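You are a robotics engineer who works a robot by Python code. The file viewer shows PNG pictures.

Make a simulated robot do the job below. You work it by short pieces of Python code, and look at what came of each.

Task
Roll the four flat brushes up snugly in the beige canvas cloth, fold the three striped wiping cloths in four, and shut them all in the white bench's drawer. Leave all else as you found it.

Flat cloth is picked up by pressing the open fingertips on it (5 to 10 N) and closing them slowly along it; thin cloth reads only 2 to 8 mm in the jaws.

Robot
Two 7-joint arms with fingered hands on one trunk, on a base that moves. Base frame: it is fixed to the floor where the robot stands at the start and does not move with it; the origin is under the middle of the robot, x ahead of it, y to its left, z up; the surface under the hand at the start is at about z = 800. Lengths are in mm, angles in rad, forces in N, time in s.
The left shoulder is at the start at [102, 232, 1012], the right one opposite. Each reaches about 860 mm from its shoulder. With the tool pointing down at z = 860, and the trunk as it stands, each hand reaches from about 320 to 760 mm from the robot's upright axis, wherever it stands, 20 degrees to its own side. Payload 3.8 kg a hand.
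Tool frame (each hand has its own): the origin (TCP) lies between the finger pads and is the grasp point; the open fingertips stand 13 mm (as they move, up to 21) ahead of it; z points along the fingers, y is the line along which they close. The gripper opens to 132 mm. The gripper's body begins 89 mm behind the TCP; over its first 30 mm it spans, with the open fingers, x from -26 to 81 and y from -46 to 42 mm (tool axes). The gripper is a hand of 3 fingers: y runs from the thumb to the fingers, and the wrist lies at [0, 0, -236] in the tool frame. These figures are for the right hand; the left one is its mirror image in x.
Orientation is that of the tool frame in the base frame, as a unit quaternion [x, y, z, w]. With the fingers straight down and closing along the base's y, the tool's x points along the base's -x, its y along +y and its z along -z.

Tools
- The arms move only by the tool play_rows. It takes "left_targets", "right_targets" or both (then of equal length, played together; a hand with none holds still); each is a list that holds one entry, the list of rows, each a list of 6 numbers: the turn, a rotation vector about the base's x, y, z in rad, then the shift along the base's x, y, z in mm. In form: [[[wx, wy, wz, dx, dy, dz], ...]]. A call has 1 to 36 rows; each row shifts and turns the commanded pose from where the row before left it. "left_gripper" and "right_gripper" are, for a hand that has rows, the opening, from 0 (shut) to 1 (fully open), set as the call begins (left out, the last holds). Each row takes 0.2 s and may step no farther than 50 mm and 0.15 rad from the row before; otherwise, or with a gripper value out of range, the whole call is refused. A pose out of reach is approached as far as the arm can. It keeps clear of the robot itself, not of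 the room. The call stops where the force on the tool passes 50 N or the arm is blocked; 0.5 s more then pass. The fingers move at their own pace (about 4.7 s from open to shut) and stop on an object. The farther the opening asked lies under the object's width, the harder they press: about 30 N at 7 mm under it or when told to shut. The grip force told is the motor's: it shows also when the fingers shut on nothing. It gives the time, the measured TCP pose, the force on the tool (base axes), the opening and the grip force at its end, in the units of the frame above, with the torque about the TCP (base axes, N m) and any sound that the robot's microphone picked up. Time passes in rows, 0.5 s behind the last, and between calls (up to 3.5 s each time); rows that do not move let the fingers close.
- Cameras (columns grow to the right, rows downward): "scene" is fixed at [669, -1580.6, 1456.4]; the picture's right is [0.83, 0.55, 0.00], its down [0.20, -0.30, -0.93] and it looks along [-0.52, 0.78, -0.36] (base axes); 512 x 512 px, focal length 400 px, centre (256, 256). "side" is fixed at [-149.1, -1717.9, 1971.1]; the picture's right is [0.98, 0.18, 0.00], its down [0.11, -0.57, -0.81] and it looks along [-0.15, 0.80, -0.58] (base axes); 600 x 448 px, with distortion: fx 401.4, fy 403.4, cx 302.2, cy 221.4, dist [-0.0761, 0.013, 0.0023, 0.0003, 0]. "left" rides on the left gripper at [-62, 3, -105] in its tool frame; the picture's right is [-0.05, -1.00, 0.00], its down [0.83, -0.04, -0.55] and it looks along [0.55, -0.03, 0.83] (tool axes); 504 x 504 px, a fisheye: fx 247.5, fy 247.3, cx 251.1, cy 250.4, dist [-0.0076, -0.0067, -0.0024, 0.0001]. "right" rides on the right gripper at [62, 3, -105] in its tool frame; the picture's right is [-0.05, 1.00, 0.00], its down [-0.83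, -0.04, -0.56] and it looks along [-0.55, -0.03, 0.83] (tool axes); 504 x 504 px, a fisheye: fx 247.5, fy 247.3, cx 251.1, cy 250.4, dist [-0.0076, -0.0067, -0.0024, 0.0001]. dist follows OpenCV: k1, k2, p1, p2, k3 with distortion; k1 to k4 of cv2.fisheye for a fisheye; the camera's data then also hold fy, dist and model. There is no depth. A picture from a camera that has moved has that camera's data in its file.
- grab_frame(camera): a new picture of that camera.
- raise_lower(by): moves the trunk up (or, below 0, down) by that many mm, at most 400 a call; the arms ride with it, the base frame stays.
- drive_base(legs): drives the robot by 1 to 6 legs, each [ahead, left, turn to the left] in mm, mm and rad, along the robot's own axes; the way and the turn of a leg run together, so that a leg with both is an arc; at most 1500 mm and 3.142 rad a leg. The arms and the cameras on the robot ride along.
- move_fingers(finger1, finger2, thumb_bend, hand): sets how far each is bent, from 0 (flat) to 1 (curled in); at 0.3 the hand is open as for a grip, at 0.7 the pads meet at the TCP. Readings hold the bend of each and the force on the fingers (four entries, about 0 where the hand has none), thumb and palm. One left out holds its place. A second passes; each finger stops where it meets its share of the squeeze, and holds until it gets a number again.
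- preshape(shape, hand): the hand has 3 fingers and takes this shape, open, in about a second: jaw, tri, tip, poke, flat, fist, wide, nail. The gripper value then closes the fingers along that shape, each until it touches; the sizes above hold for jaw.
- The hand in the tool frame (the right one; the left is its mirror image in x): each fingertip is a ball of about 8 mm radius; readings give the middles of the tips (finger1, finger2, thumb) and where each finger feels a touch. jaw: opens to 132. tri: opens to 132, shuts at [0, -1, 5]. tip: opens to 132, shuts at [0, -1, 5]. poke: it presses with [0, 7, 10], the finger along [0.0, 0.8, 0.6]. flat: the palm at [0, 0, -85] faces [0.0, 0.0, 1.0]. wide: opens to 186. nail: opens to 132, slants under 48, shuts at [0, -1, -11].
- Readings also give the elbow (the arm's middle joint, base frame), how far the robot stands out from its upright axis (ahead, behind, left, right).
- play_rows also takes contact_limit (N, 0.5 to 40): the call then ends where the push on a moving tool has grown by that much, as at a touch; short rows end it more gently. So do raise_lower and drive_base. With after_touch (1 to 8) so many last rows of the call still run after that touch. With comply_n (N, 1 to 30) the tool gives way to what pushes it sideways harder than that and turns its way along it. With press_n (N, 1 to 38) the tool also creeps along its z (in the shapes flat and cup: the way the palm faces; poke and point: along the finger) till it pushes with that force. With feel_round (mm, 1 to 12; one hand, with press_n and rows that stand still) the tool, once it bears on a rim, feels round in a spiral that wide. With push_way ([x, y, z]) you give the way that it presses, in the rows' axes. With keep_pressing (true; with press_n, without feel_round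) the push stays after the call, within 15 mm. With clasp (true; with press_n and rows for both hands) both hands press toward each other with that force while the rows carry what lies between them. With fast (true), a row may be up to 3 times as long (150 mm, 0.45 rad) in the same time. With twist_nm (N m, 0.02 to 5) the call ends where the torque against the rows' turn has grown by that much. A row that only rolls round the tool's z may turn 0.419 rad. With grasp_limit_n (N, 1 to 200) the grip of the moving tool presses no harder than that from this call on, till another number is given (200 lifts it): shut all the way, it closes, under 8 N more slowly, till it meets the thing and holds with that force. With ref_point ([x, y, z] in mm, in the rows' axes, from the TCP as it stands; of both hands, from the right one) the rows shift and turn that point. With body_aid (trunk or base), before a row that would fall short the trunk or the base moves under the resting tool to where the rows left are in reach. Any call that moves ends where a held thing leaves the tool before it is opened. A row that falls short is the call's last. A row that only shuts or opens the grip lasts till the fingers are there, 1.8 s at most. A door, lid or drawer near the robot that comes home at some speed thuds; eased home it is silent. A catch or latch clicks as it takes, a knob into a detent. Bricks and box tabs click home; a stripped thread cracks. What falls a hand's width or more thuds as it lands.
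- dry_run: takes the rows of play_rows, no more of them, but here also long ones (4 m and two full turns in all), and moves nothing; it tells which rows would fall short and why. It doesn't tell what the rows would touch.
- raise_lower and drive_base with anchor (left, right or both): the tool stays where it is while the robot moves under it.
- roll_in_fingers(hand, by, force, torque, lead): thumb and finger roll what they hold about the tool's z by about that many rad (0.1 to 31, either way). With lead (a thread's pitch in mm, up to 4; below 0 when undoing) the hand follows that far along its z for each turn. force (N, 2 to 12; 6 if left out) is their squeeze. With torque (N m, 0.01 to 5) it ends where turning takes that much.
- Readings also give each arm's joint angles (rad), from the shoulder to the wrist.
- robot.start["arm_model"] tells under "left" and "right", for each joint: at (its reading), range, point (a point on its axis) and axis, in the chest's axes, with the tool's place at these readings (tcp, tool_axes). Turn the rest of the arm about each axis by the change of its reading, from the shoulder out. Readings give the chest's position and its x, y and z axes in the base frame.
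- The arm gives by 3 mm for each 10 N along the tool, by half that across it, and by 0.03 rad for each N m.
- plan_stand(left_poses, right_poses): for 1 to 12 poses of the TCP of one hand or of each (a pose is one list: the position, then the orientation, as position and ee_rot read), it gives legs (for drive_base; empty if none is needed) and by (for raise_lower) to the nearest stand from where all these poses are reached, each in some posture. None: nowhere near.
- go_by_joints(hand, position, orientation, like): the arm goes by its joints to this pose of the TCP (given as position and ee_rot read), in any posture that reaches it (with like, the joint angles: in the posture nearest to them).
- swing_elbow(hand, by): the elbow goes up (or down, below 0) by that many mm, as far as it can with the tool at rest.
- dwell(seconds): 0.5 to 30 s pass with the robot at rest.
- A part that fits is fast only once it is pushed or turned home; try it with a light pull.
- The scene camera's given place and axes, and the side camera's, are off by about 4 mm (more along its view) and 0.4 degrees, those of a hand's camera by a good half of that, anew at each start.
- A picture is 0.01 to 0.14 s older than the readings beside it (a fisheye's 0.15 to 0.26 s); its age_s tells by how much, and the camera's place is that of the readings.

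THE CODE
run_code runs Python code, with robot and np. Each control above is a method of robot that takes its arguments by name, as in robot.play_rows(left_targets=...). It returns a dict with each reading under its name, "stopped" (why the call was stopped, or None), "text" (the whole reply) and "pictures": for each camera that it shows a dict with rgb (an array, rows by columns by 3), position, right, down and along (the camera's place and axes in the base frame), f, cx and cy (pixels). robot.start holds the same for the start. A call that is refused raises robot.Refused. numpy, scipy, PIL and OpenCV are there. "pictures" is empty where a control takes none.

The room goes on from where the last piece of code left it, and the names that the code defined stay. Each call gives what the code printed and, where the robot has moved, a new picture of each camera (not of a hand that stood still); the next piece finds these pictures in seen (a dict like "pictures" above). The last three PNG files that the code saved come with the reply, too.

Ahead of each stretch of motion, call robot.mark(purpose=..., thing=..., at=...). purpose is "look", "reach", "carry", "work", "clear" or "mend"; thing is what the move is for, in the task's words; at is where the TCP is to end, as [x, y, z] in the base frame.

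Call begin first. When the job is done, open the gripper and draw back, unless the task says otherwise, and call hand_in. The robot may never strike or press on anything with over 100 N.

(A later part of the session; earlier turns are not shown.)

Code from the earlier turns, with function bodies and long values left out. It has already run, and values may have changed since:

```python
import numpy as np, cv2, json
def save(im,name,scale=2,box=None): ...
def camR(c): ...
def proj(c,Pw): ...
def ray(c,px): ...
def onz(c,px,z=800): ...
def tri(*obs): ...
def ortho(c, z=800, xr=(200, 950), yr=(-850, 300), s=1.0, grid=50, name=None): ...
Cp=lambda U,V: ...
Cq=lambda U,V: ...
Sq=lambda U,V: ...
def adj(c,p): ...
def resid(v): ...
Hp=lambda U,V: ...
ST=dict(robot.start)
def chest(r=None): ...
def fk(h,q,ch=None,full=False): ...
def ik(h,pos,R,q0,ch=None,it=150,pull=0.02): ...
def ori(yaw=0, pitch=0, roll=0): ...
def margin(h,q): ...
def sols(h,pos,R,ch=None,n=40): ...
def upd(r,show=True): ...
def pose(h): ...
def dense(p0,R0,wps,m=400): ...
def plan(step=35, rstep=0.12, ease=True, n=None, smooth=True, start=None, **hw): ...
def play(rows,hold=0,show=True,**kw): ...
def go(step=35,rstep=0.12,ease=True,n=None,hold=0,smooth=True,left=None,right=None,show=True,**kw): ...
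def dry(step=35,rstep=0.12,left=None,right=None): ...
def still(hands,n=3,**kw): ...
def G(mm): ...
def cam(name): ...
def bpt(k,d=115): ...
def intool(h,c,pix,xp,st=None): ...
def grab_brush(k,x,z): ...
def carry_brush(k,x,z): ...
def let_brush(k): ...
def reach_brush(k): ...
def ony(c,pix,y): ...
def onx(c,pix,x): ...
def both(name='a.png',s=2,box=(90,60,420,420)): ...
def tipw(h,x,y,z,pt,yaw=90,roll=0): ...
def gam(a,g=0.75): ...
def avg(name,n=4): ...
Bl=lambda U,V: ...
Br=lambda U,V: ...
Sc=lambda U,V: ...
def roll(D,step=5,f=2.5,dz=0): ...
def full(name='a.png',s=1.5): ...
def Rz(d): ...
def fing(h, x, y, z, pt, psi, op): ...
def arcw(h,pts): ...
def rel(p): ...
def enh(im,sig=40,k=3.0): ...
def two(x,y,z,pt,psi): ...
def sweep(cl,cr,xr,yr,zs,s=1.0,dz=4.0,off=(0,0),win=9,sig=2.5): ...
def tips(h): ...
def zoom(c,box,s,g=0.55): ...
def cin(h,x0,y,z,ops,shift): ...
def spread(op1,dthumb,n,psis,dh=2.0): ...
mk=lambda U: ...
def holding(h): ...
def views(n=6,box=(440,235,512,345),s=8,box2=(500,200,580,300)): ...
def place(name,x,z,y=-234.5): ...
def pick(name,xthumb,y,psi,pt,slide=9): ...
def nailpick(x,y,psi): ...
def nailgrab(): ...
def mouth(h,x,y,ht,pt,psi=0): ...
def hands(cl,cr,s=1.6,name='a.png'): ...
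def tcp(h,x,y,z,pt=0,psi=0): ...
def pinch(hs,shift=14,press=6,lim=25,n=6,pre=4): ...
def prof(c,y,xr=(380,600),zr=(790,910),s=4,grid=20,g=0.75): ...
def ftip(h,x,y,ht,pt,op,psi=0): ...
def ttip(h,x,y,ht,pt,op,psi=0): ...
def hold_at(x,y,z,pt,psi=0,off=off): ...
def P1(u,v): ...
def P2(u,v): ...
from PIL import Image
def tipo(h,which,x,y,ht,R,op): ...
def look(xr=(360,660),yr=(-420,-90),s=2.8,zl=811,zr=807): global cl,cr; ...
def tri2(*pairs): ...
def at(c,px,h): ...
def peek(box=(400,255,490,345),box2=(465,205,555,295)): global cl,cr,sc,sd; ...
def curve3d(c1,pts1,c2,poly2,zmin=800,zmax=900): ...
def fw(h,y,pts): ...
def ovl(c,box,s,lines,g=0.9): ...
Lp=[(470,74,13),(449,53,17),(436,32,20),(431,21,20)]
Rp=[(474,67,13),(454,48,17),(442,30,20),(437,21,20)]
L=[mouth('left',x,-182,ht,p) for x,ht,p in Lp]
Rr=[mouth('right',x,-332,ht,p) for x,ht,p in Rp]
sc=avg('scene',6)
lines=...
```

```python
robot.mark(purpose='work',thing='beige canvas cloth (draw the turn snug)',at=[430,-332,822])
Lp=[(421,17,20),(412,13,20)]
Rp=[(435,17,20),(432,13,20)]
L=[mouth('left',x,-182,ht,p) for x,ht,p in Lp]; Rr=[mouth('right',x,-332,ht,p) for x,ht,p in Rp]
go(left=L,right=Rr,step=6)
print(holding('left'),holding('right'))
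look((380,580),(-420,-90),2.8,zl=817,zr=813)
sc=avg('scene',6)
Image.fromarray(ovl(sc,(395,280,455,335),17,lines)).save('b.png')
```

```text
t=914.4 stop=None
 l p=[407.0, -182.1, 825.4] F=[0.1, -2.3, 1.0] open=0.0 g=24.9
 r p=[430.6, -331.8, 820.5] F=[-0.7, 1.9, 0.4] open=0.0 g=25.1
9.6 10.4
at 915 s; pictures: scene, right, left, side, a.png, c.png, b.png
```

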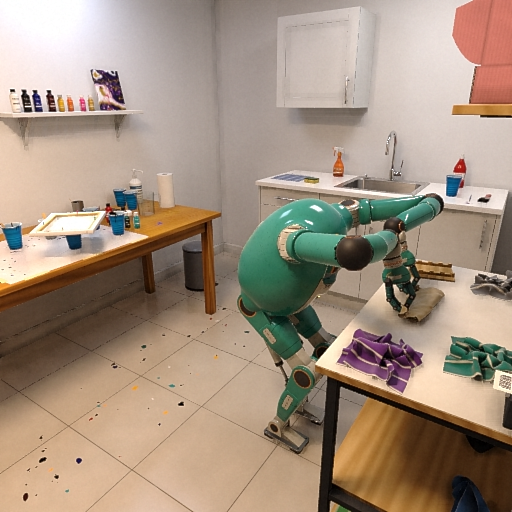

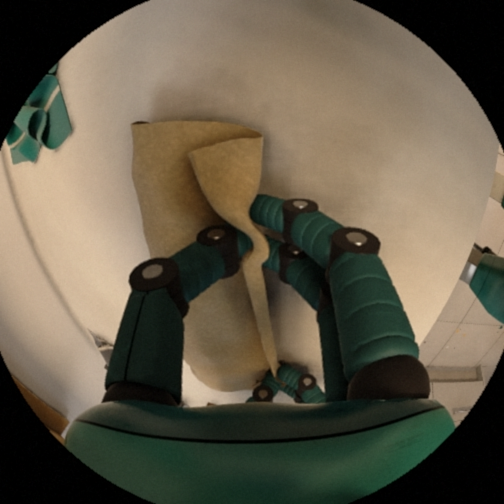

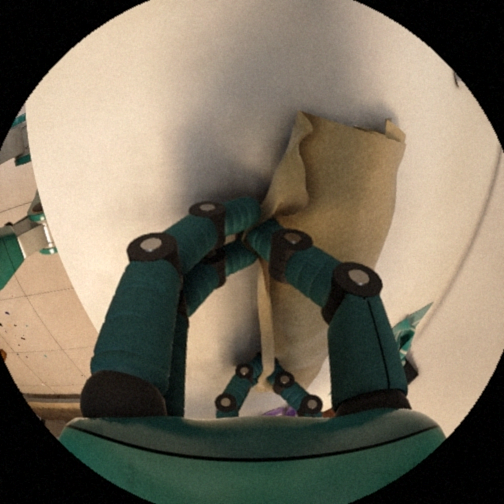

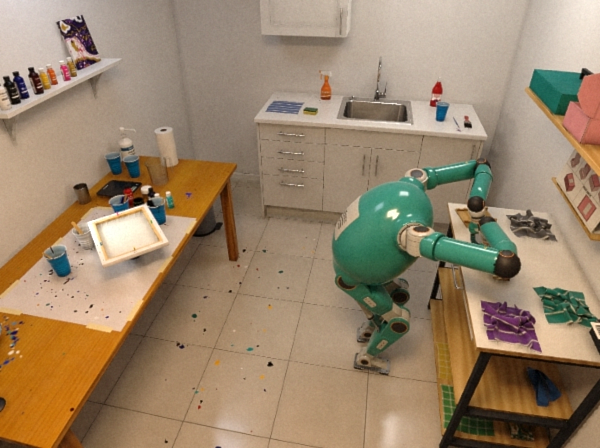

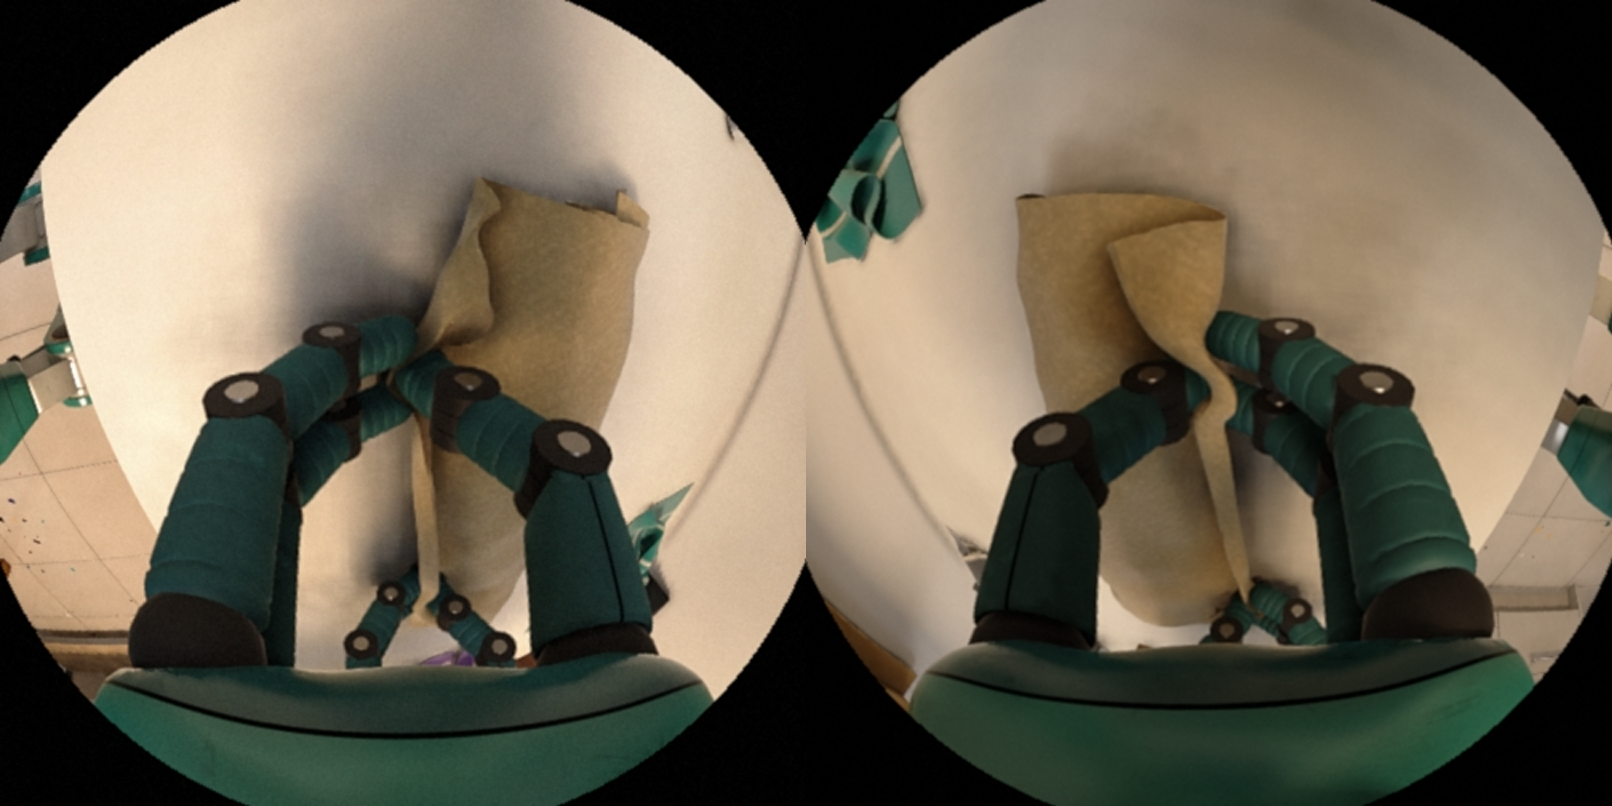

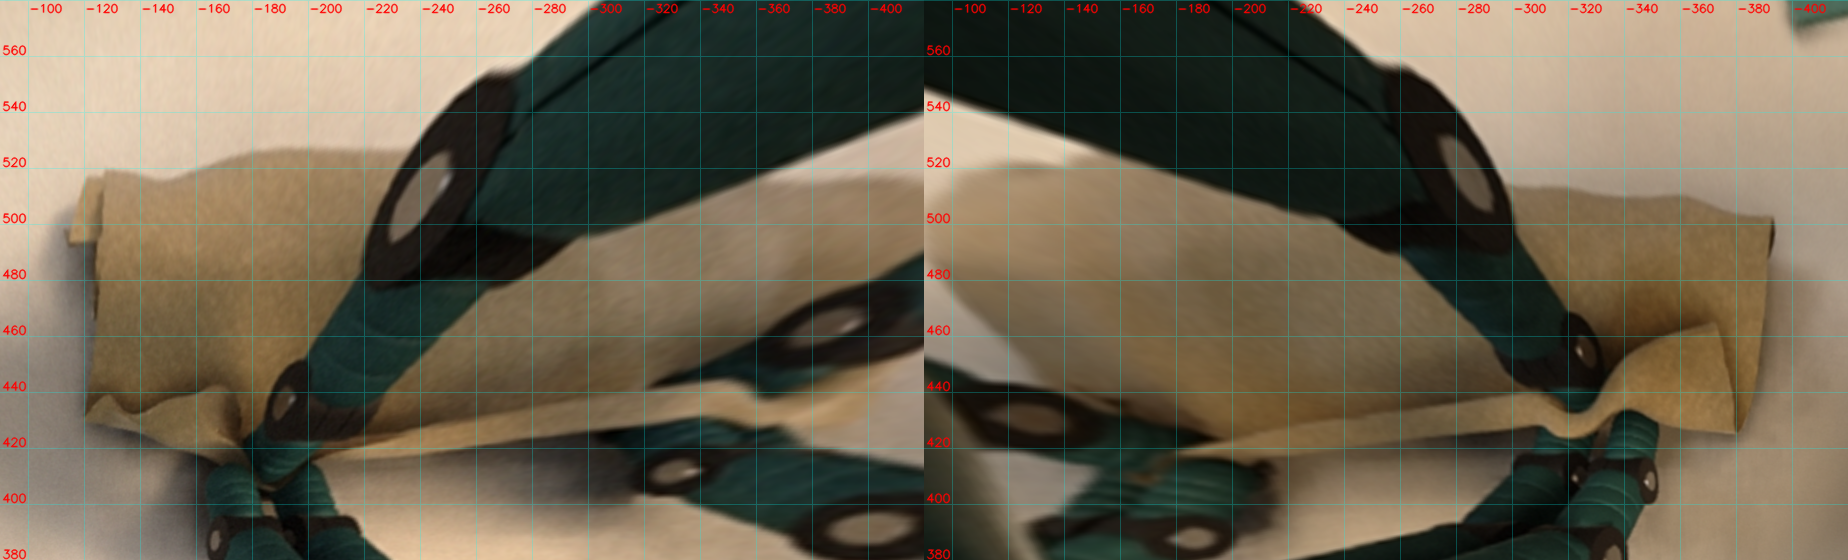

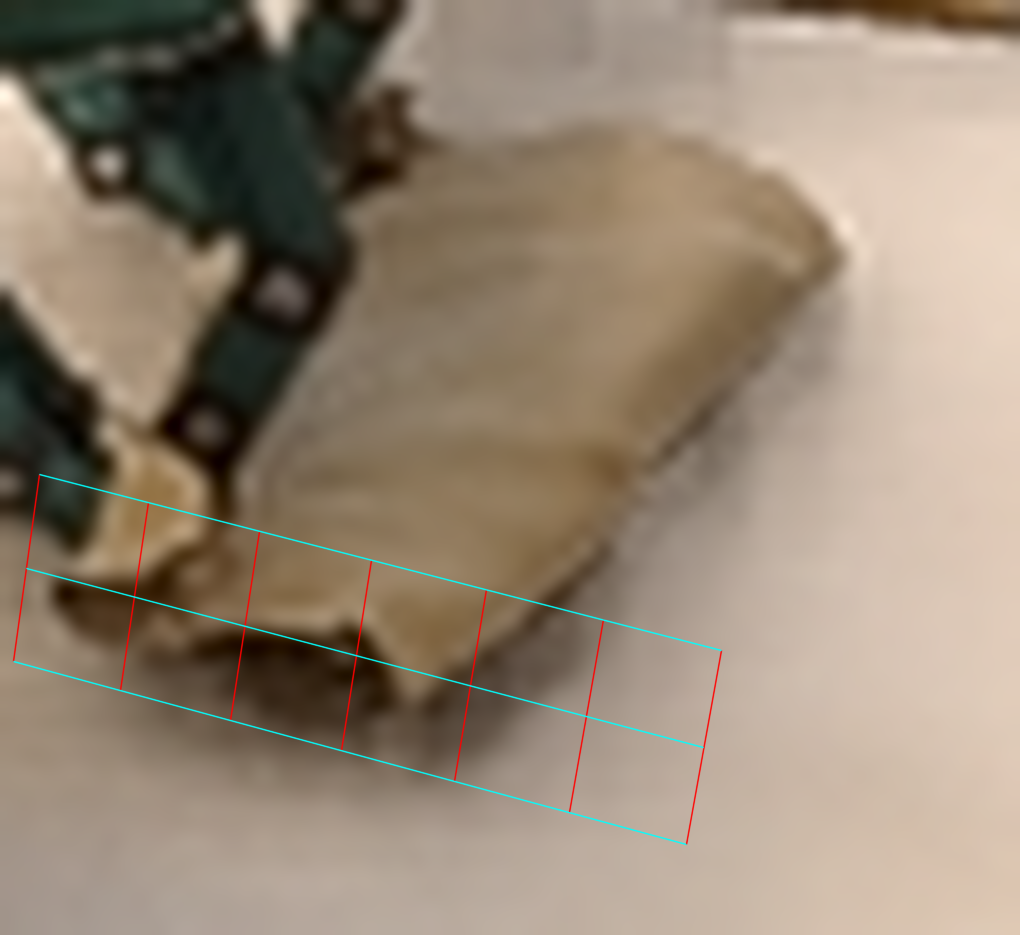

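```python
robot.mark(purpose='clear',thing='beige canvas cloth (tail)',at=[420,-325,870])
Lp=[(415,17,12,6),(407,13,2,14),(394,12,-3,18),(384,14,-3,18),(386,35,0,18),(440,68,4,18)]
Rp=[(436,17,12,6),(428,13,2,14),(414,12,-3,18),(402,14,-3,18),(402,35,0,18),(446,68,4,18)]
L=[ttip('left',x,-182,ht,p,o) for x,ht,p,o in Lp]; Rr=[ttip('right',x,-332,ht,p,o) for x,ht,p,o in Rp]
go(left=L,right=Rr,step=12,rstep=0.09,left_gripper=G(18),right_gripper=G(18))
look((360,560),(-420,-90),2.8,zl=817,zr=813)
sc=avg('scene',6)
Image.fromarray(ovl(sc,(390,280,450,335),17,lines)).save('b.png')
```

```text
t=918.1 stop=None
 l p=[419.1, -181.9, 877.0] F=[-0.8, -0.2, 1.4] open=19.9 g=0.1
 r p=[428.7, -332.8, 873.5] F=[-0.5, -0.6, 0.1] open=17.7 g=0.1
at 918 s; pictures: scene, right, left, side, a.png, c.png, b.png
```

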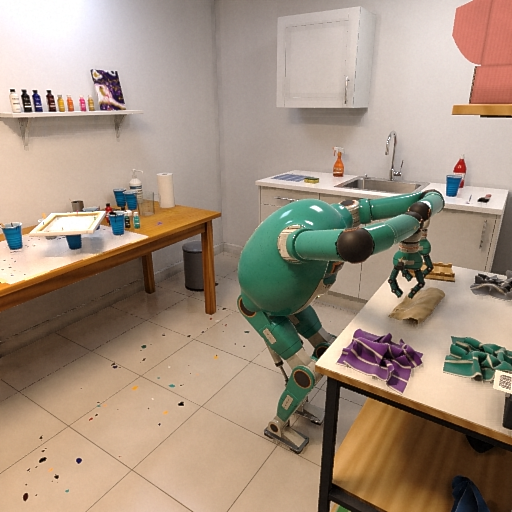

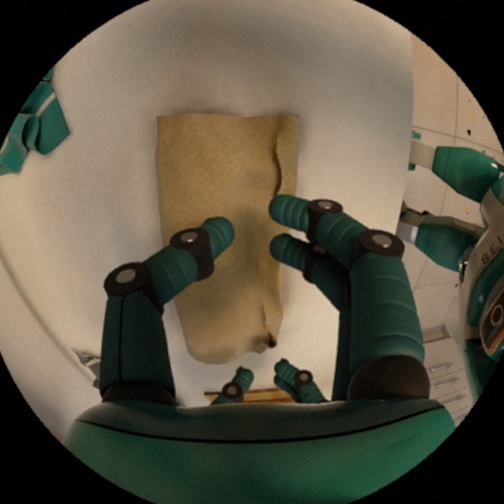

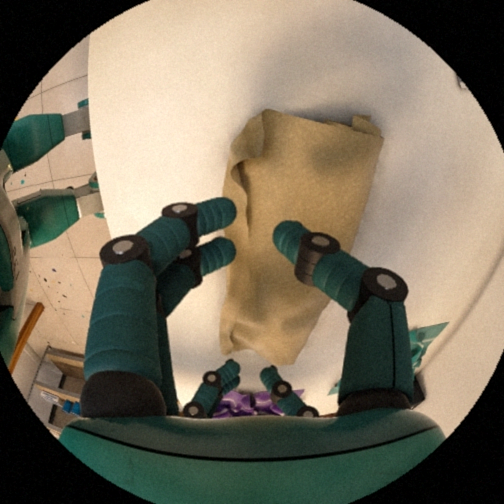

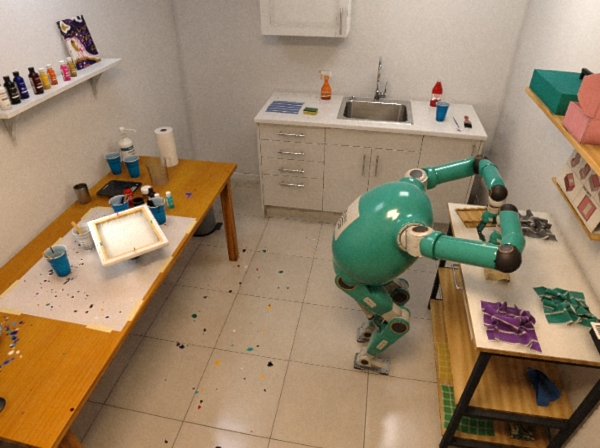

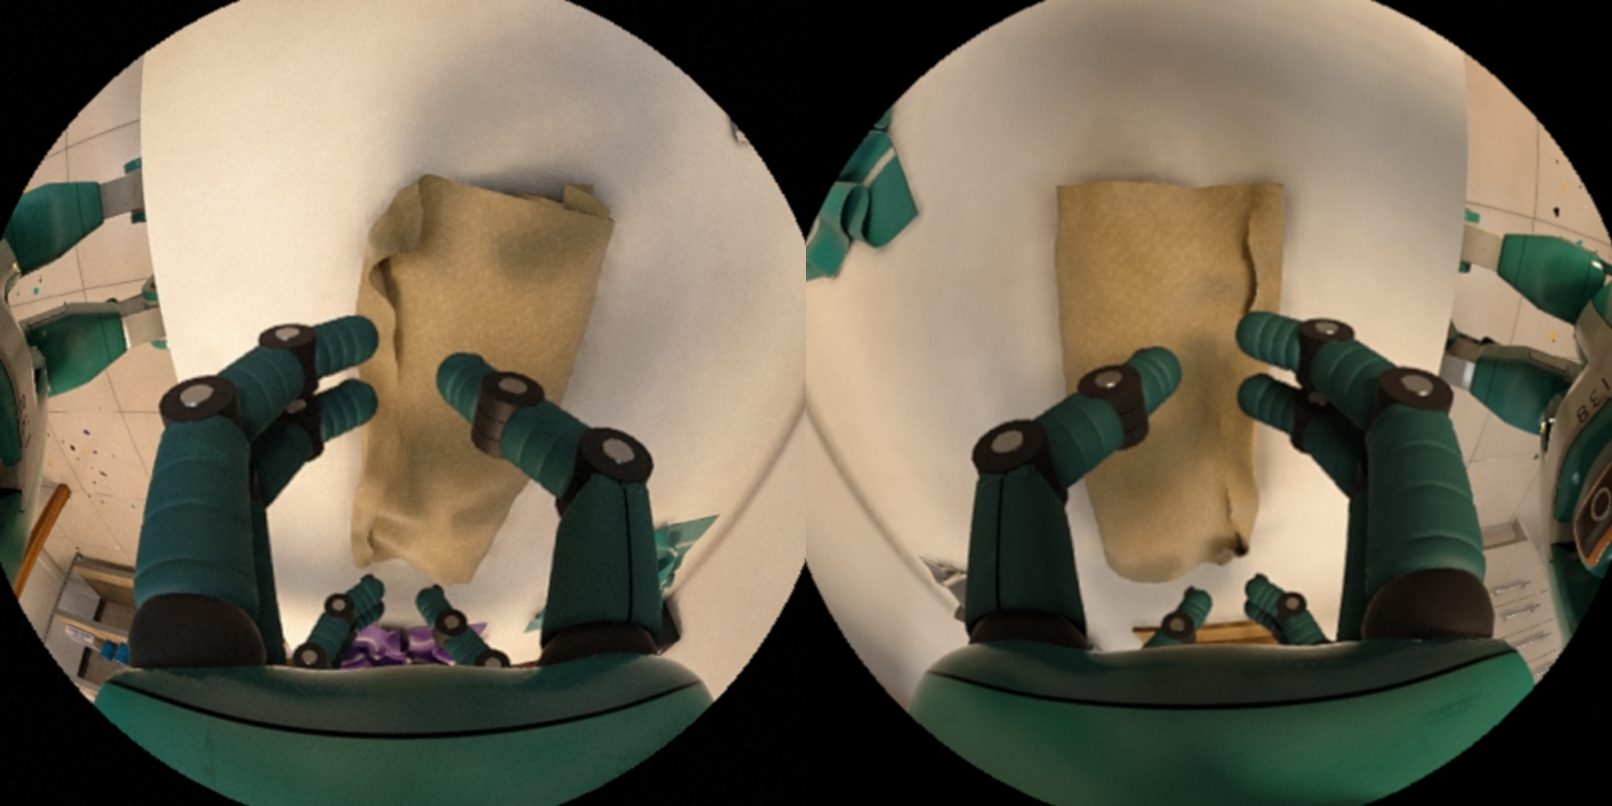

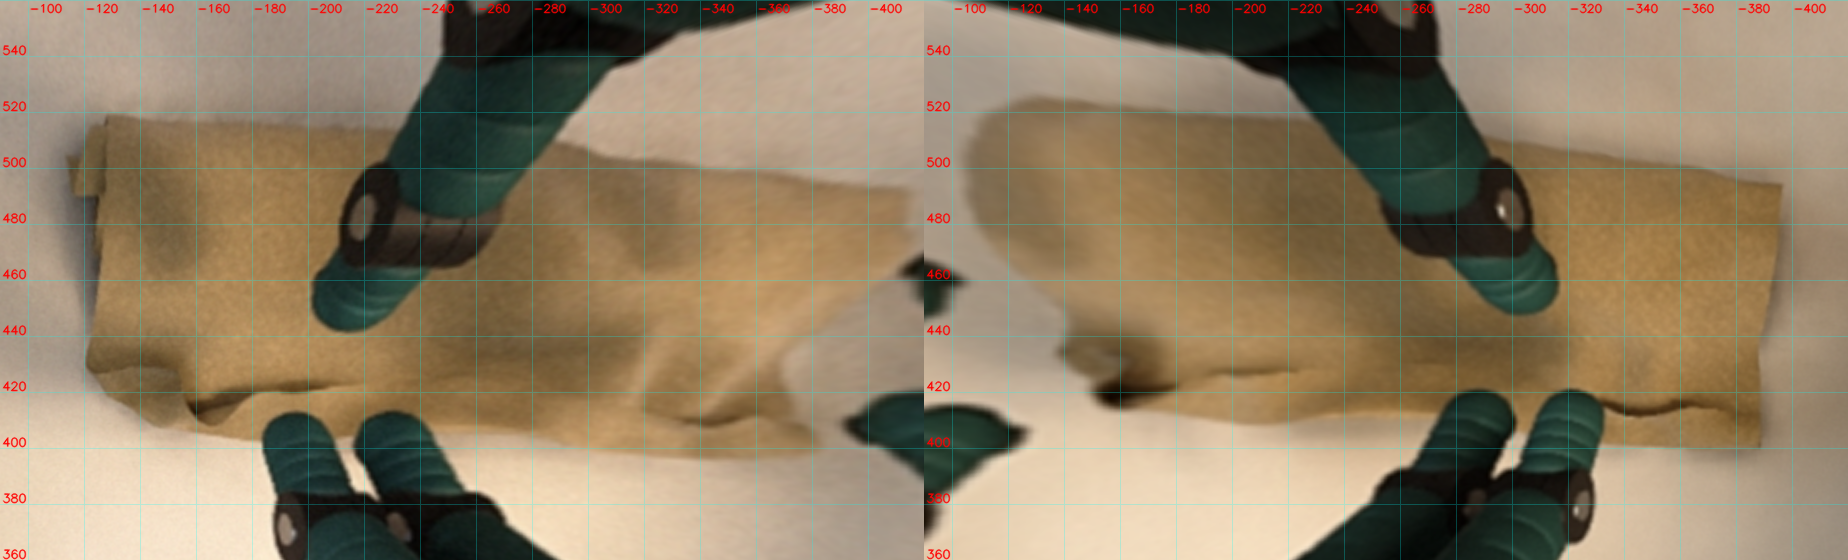

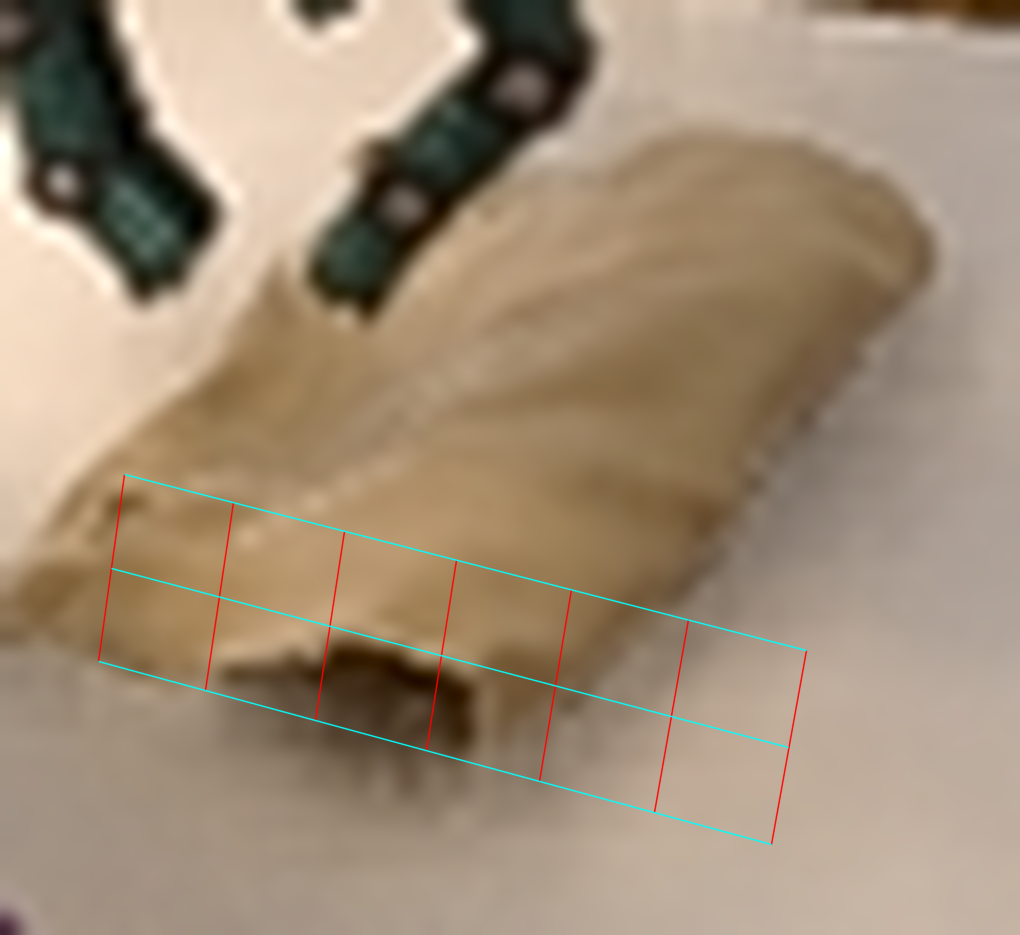

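```python
robot.mark(purpose='reach',thing='canvas roll',at=[486,-294,820])
oL,oR=60,54
L=[ftip('left',452,-174,50,6,oL,-4),ftip('left',456,-172,30,6,oL,-4),ftip('left',457,-172,11,6,oL,-4)]
Rr=[ftip('right',446,-300,50,6,oR,-4),ftip('right',450,-292,30,6,oR,-4),ftip('right',451,-292,11,6,oR,-4)]
go(left=L[:1],right=Rr[:1],step=10,hold=1,left_gripper=G(oL),right_gripper=G(oR),show=False)
go(left=L[1:],right=Rr[1:],step=7,contact_limit=5)
for h in ('left','right'): print(tips(h).round(0).tolist(),ST[h+'_finger forces'])
look((380,580),(-420,-90),2.8,zl=817,zr=813)
sc=avg('scene',6)
Image.fromarray(ovl(sc,(390,280,450,335),17,lines)).save('b.png')
```

```text
t=922.5 stop=None
 l p=[491.4, -175.6, 826.4] F=[-0.8, 0.2, 0.9] open=59.7 g=0.1
 r p=[485.7, -294.7, 822.9] F=[-0.7, -0.6, 0.6] open=54.1 g=0.0
[[456.0, -161.0, 818.0], [453.0, -185.0, 817.0], [530.0, -179.0, 826.0]] [0.0, 0.1, 0.1, 0.1, 0.1, 0.0]
[[450.0, -304.0, 815.0], [452.0, -280.0, 814.0], [522.0, -297.0, 823.0]] [0.0, 0.0, 0.0, 0.1, 0.1, 0.1]
at 923 s; pictures: scene, right, left, side, a.png, c.png, b.png
```

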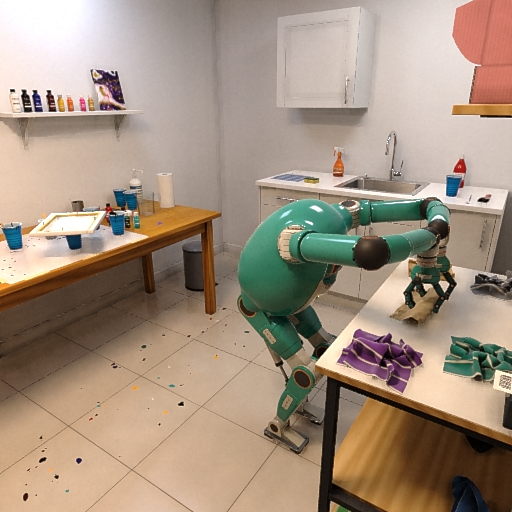

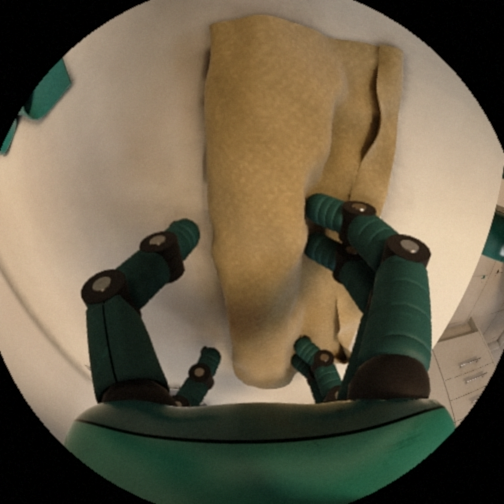

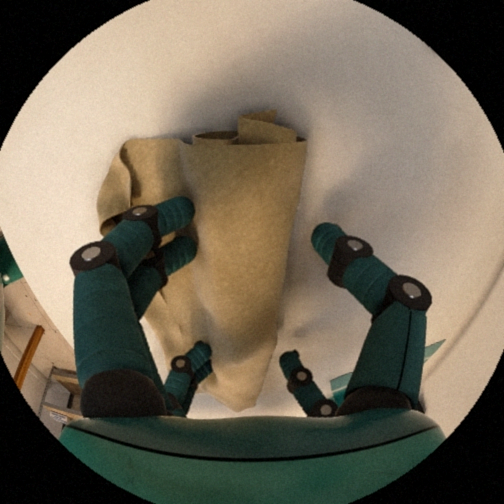

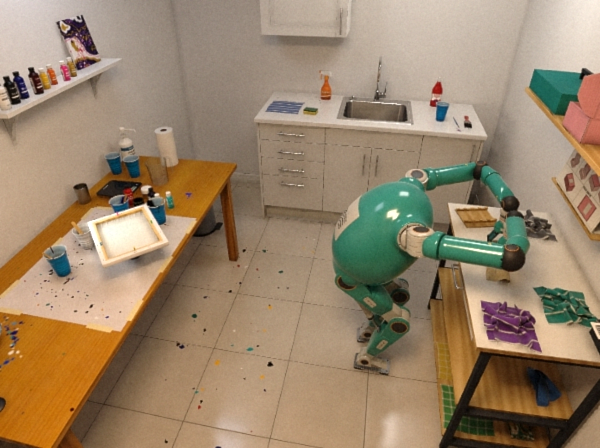

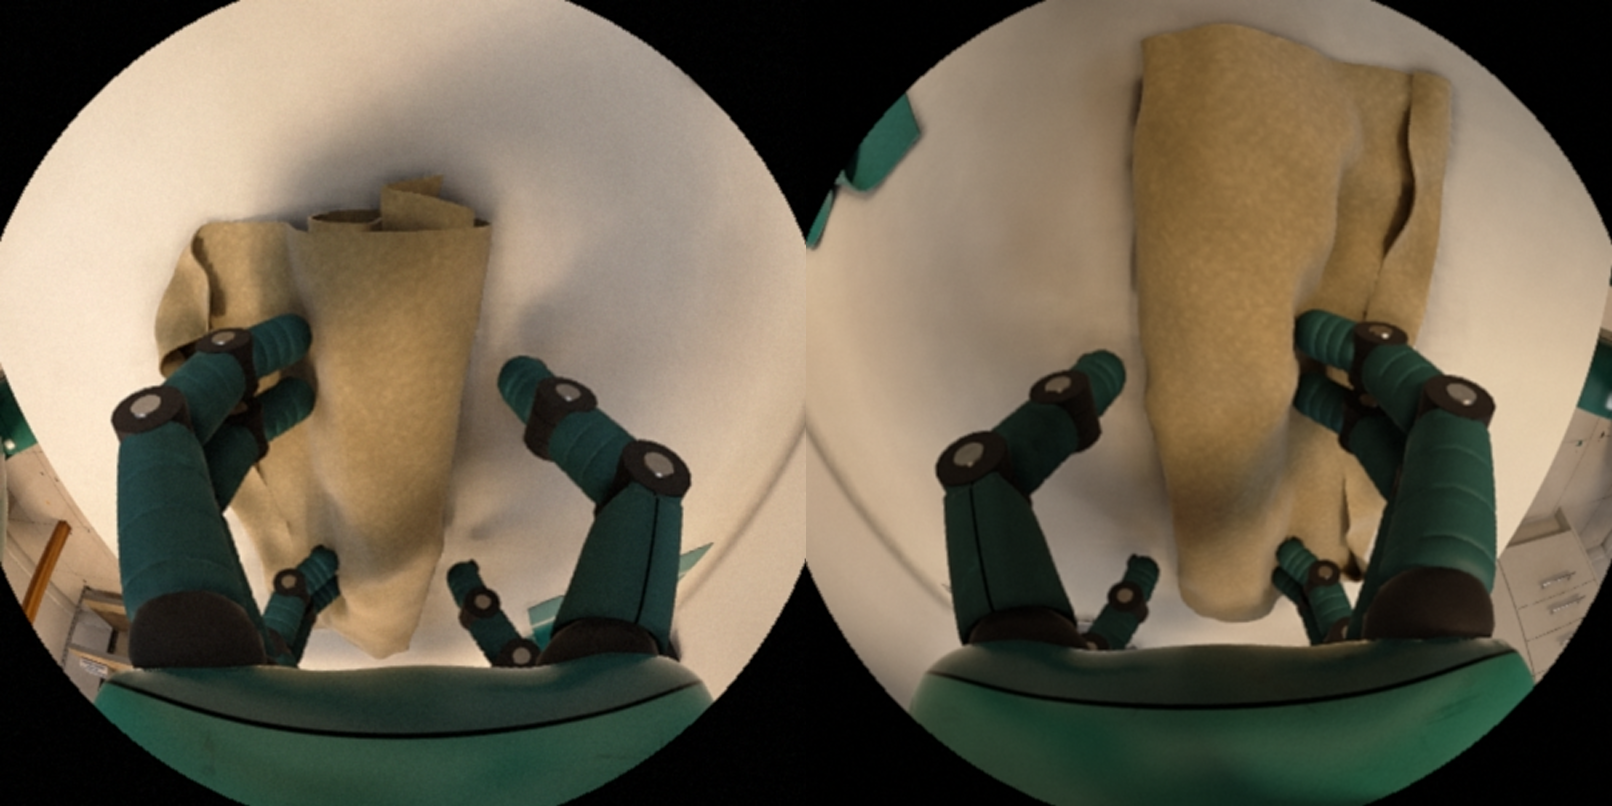

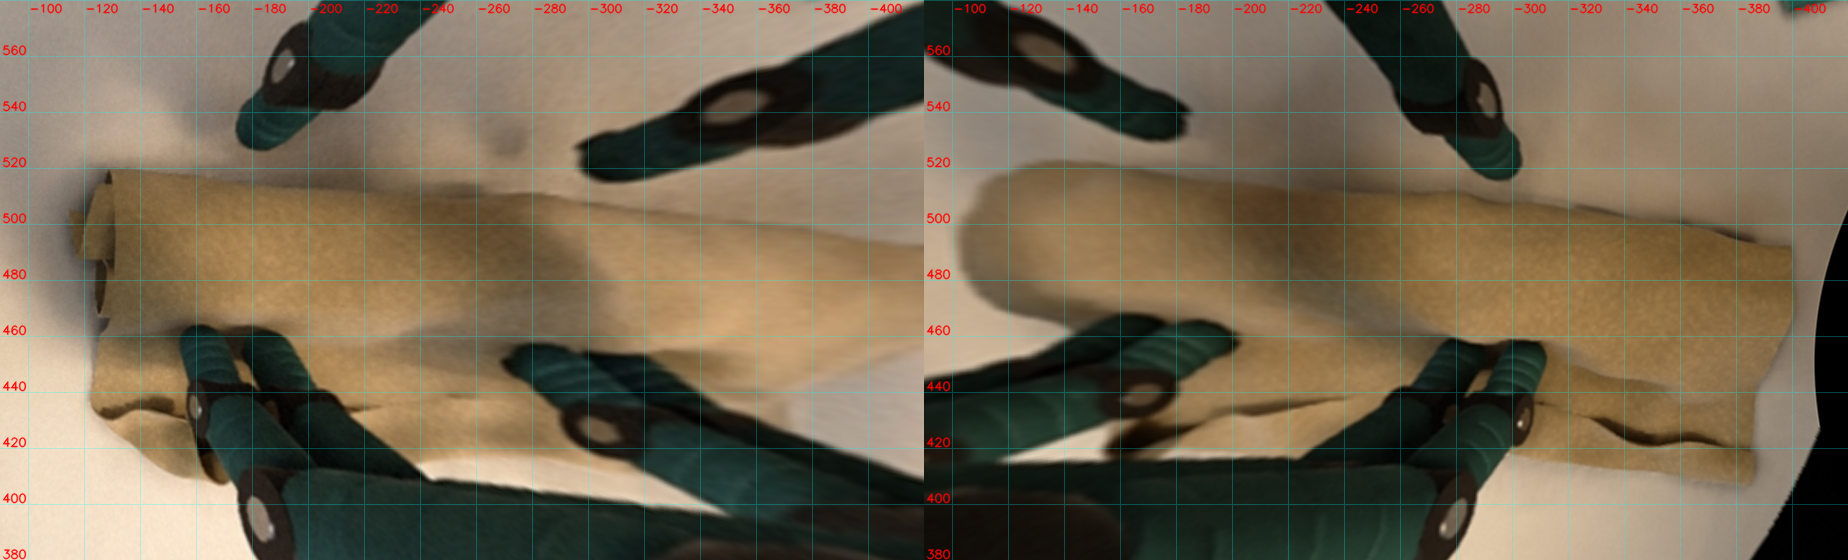

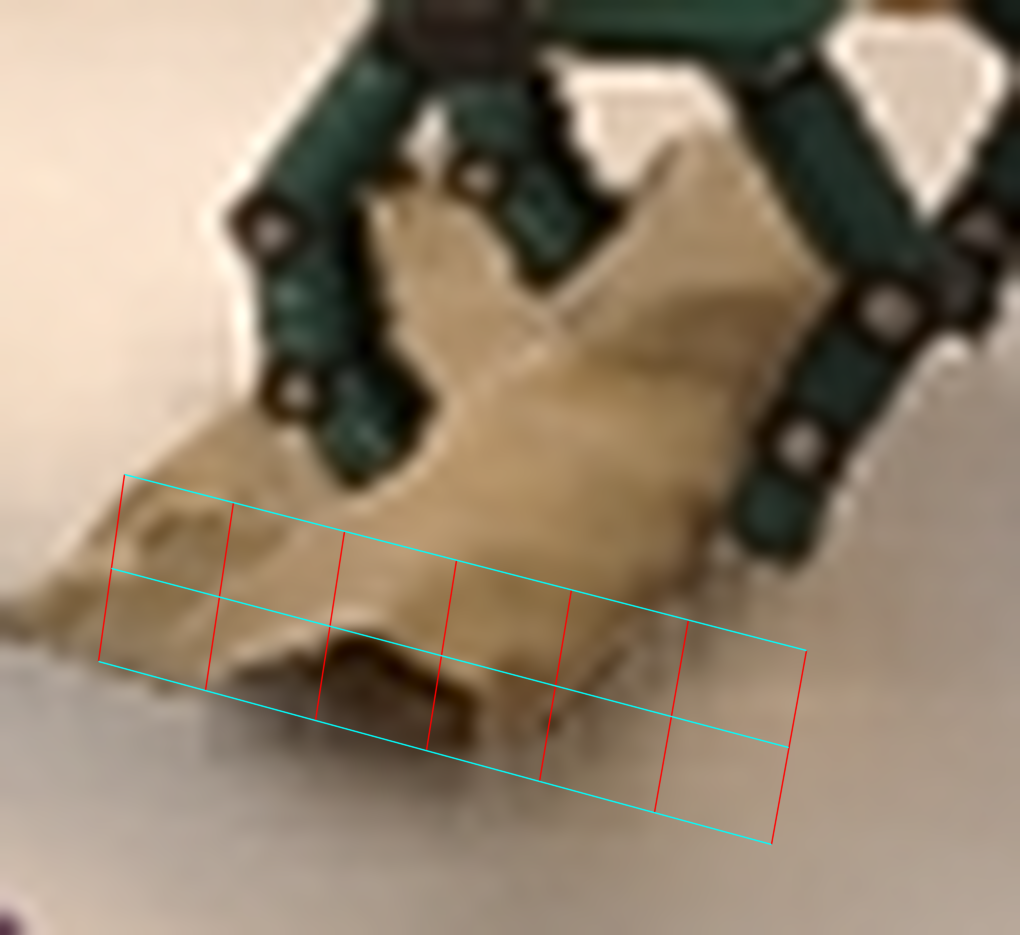

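```python
robot.mark(purpose='work',thing='canvas roll (grip gently)',at=[478,-294,819])
L=[ftip('left',458,-172,10.3,3,32,-4)]
Rr=[ftip('right',452,-292,10.3,3,36,-4)]
go(left=L,right=Rr,n=6,hold=5,left_gripper=0,right_gripper=0,grasp_limit_n=5)
for h in ('left','right'): print(tips(h).round(0).tolist(),ST[h+'_finger forces'])
look((380,580),(-420,-90),2.8,zl=817,zr=813)
sc=avg('scene',6)
Image.fromarray(ovl(sc,(390,280,450,335),17,lines)).save('b.png')
```

```text
t=925.2 stop=None
 l p=[478.2, -173.3, 825.7] F=[-1.7, 0.4, 6.0] open=24.5 g=4.7
 r p=[477.5, -293.5, 820.7] F=[-0.4, -0.8, 3.6] open=39.8 g=4.9
[[466.0, -161.0, 819.0], [464.0, -184.0, 818.0], [510.0, -176.0, 823.0]] [0.0, 0.1, 0.0, 0.1, 0.0, 0.1]
[[455.0, -303.0, 814.0], [455.0, -280.0, 814.0], [513.0, -296.0, 819.0]] [0.2, 0.1, 0.1, 0.0, 0.6, 0.1]
at 934 s; pictures: scene, right, left, side, a.png, c.png, b.png
```

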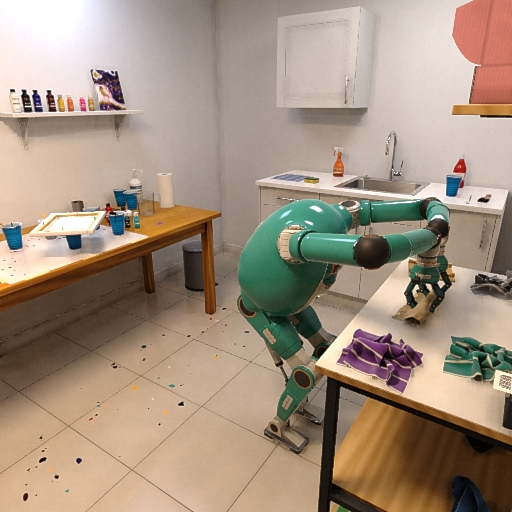

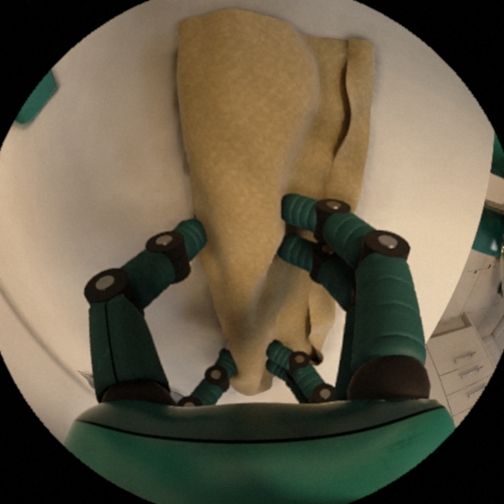

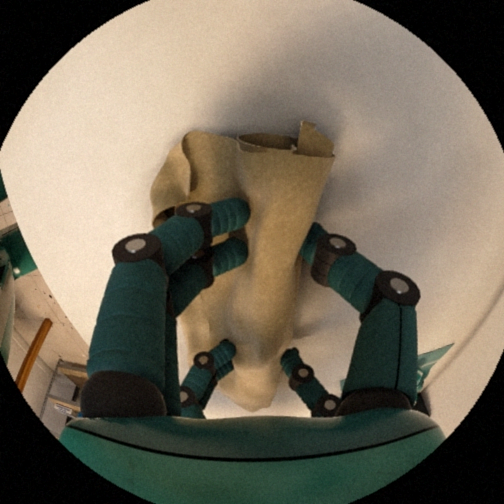

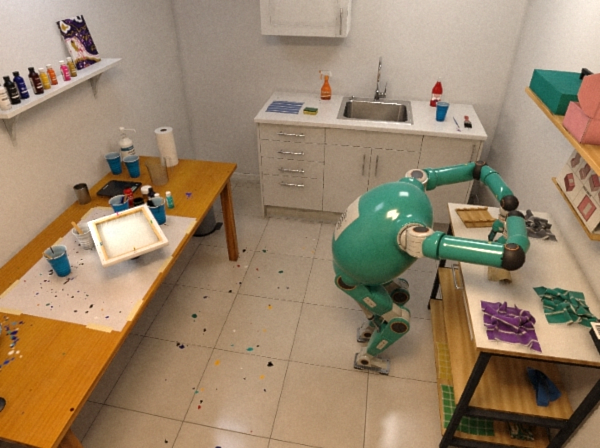

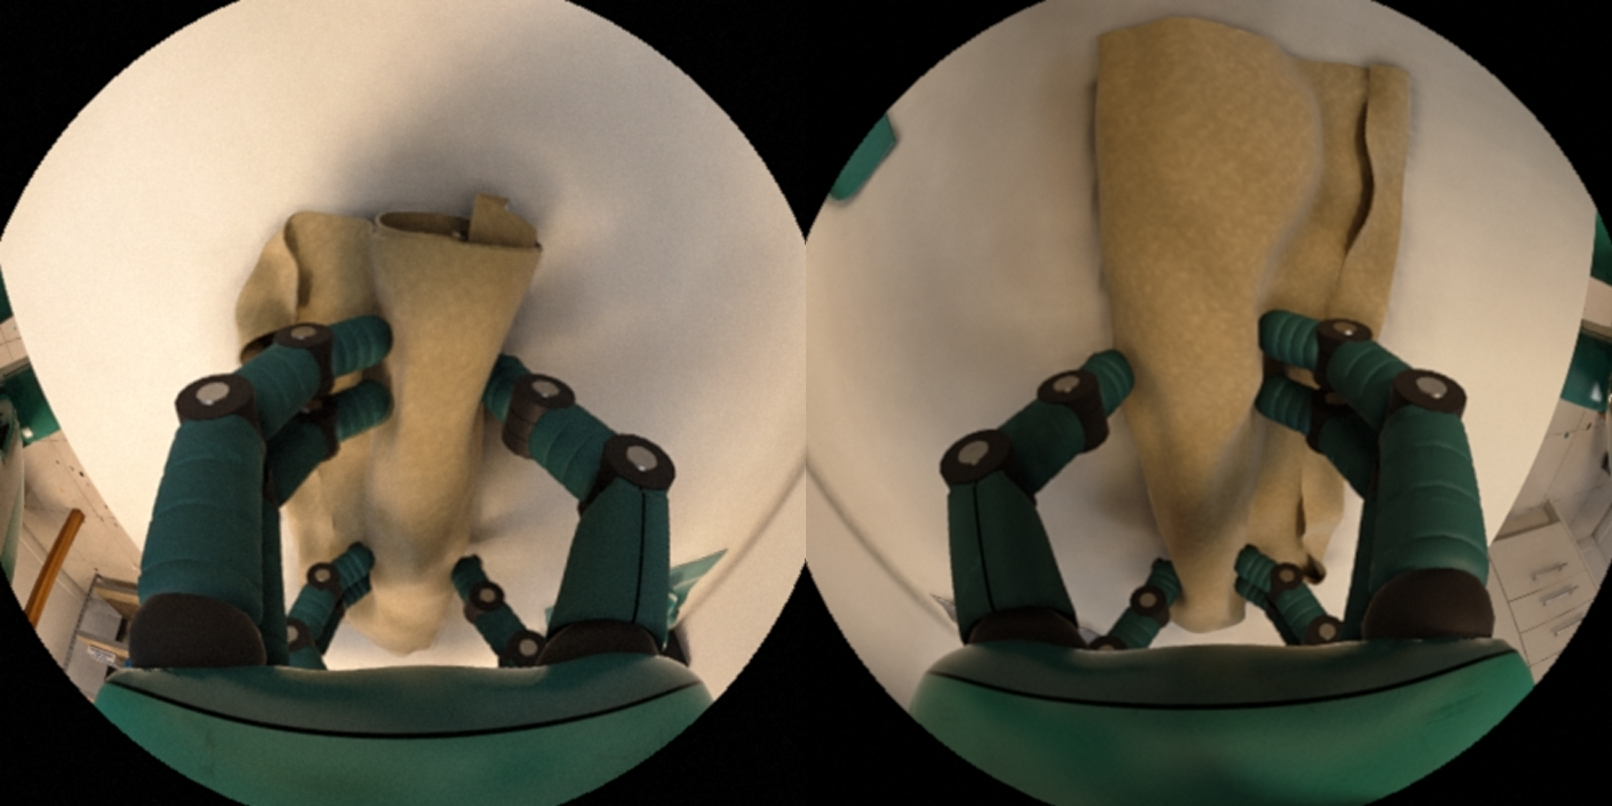

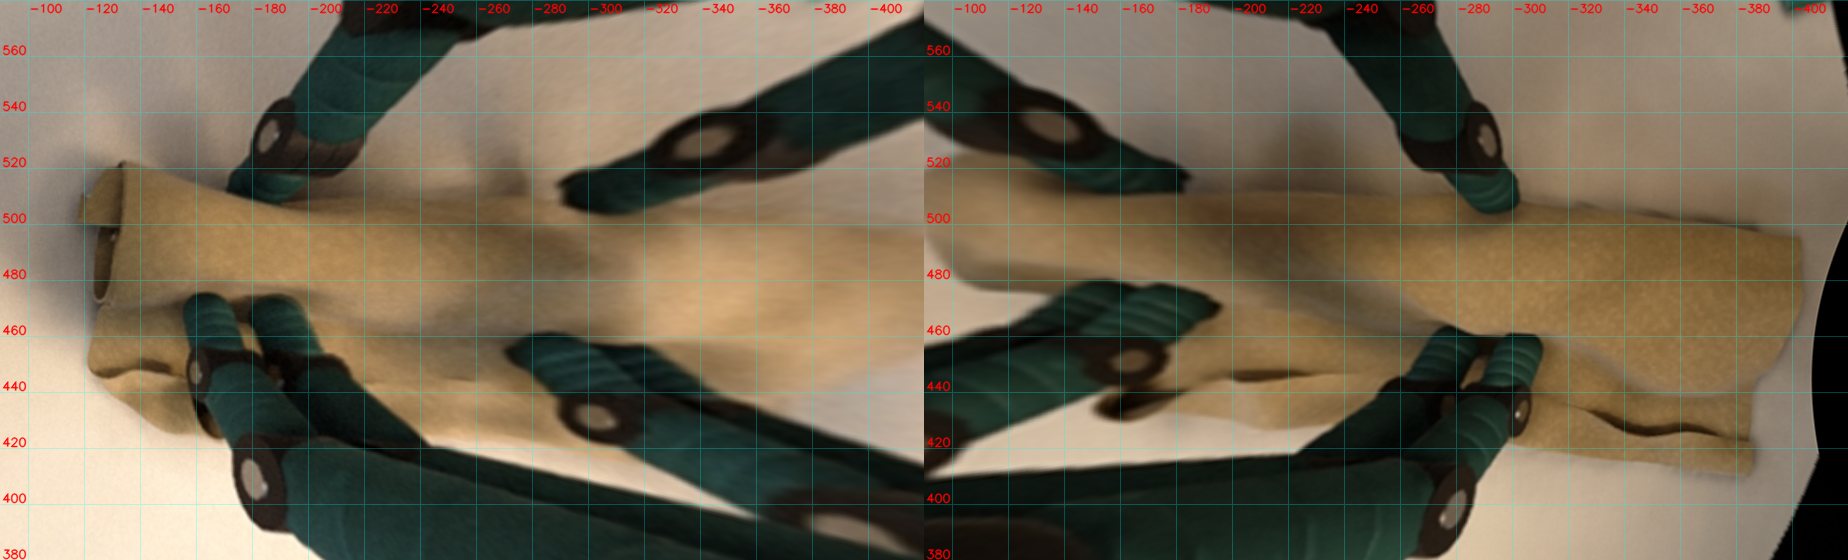

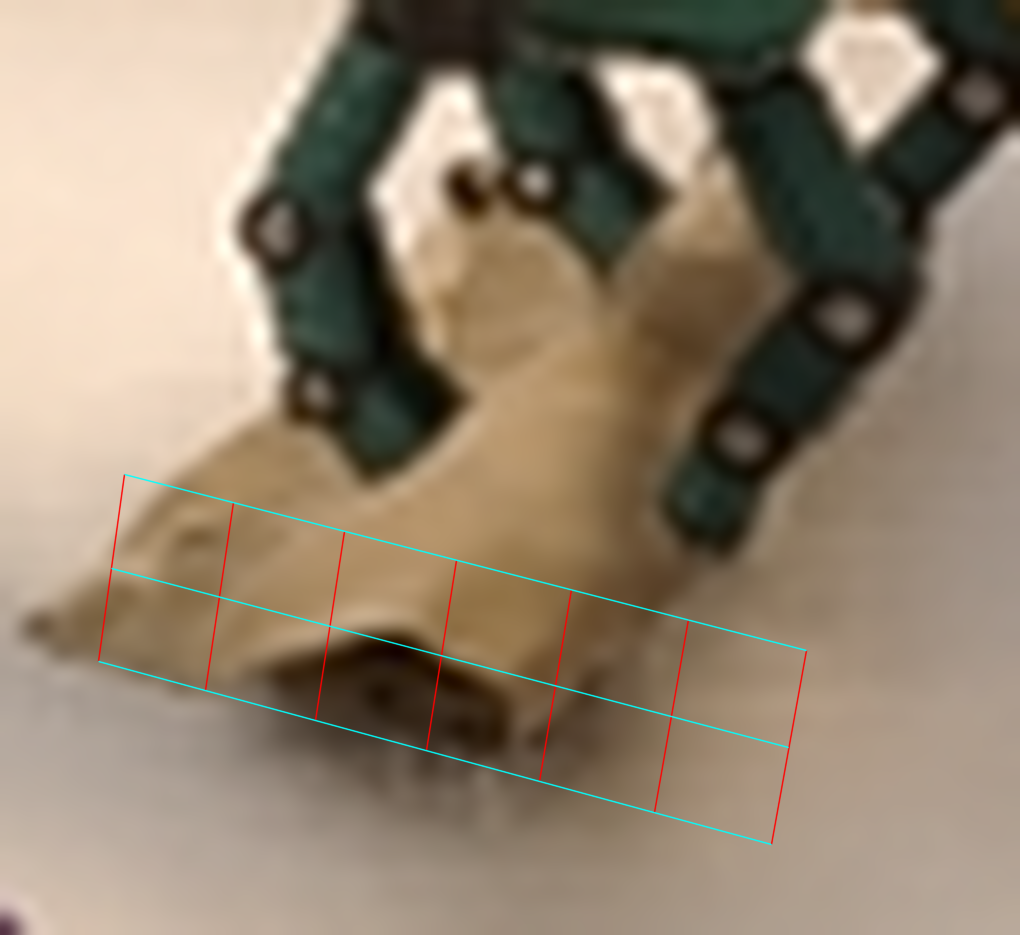

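```python
robot.mark(purpose='work',thing='canvas roll (turn onto its tail)',at=[482,-294,838])
def rel(h,d,dp=0):
    p,R=pose(h); return (p+np.array(d,float),R)
go(left=[tcp('left',481,-173,841,3,-4)],right=[tcp('right',481,-293.5,837,3,-4)],n=5,hold=1)
for h in ('left','right'): print(tips(h).round(0).tolist(),ST[h+'_finger forces'])
look((380,580),(-420,-90),2.8,zl=832,zr=828)
sc=avg('scene',6)
Image.fromarray(ovl(sc,(390,275,450,330),17,lines)).save('b.png')
```

```text
t=937.1 stop=None
 l p=[482.2, -172.7, 838.8] F=[-0.7, -0.2, 0.8] open=9.9 g=5.5
 r p=[481.4, -293.1, 835.5] F=[-0.7, -1.0, 0.3] open=21.4 g=5.4
[[480.0, -160.0, 835.0], [477.0, -184.0, 835.0], [502.0, -174.0, 836.0]] [0.0, 0.1, 0.1, 0.0, 0.1, 0.0]
[[470.0, -304.0, 831.0], [471.0, -280.0, 832.0], [502.0, -295.0, 834.0]] [0.1, 0.1, 0.1, 0.0, 0.1, 0.0]
at 938 s; pictures: scene, right, left, side, a.png, c.png, b.png
```

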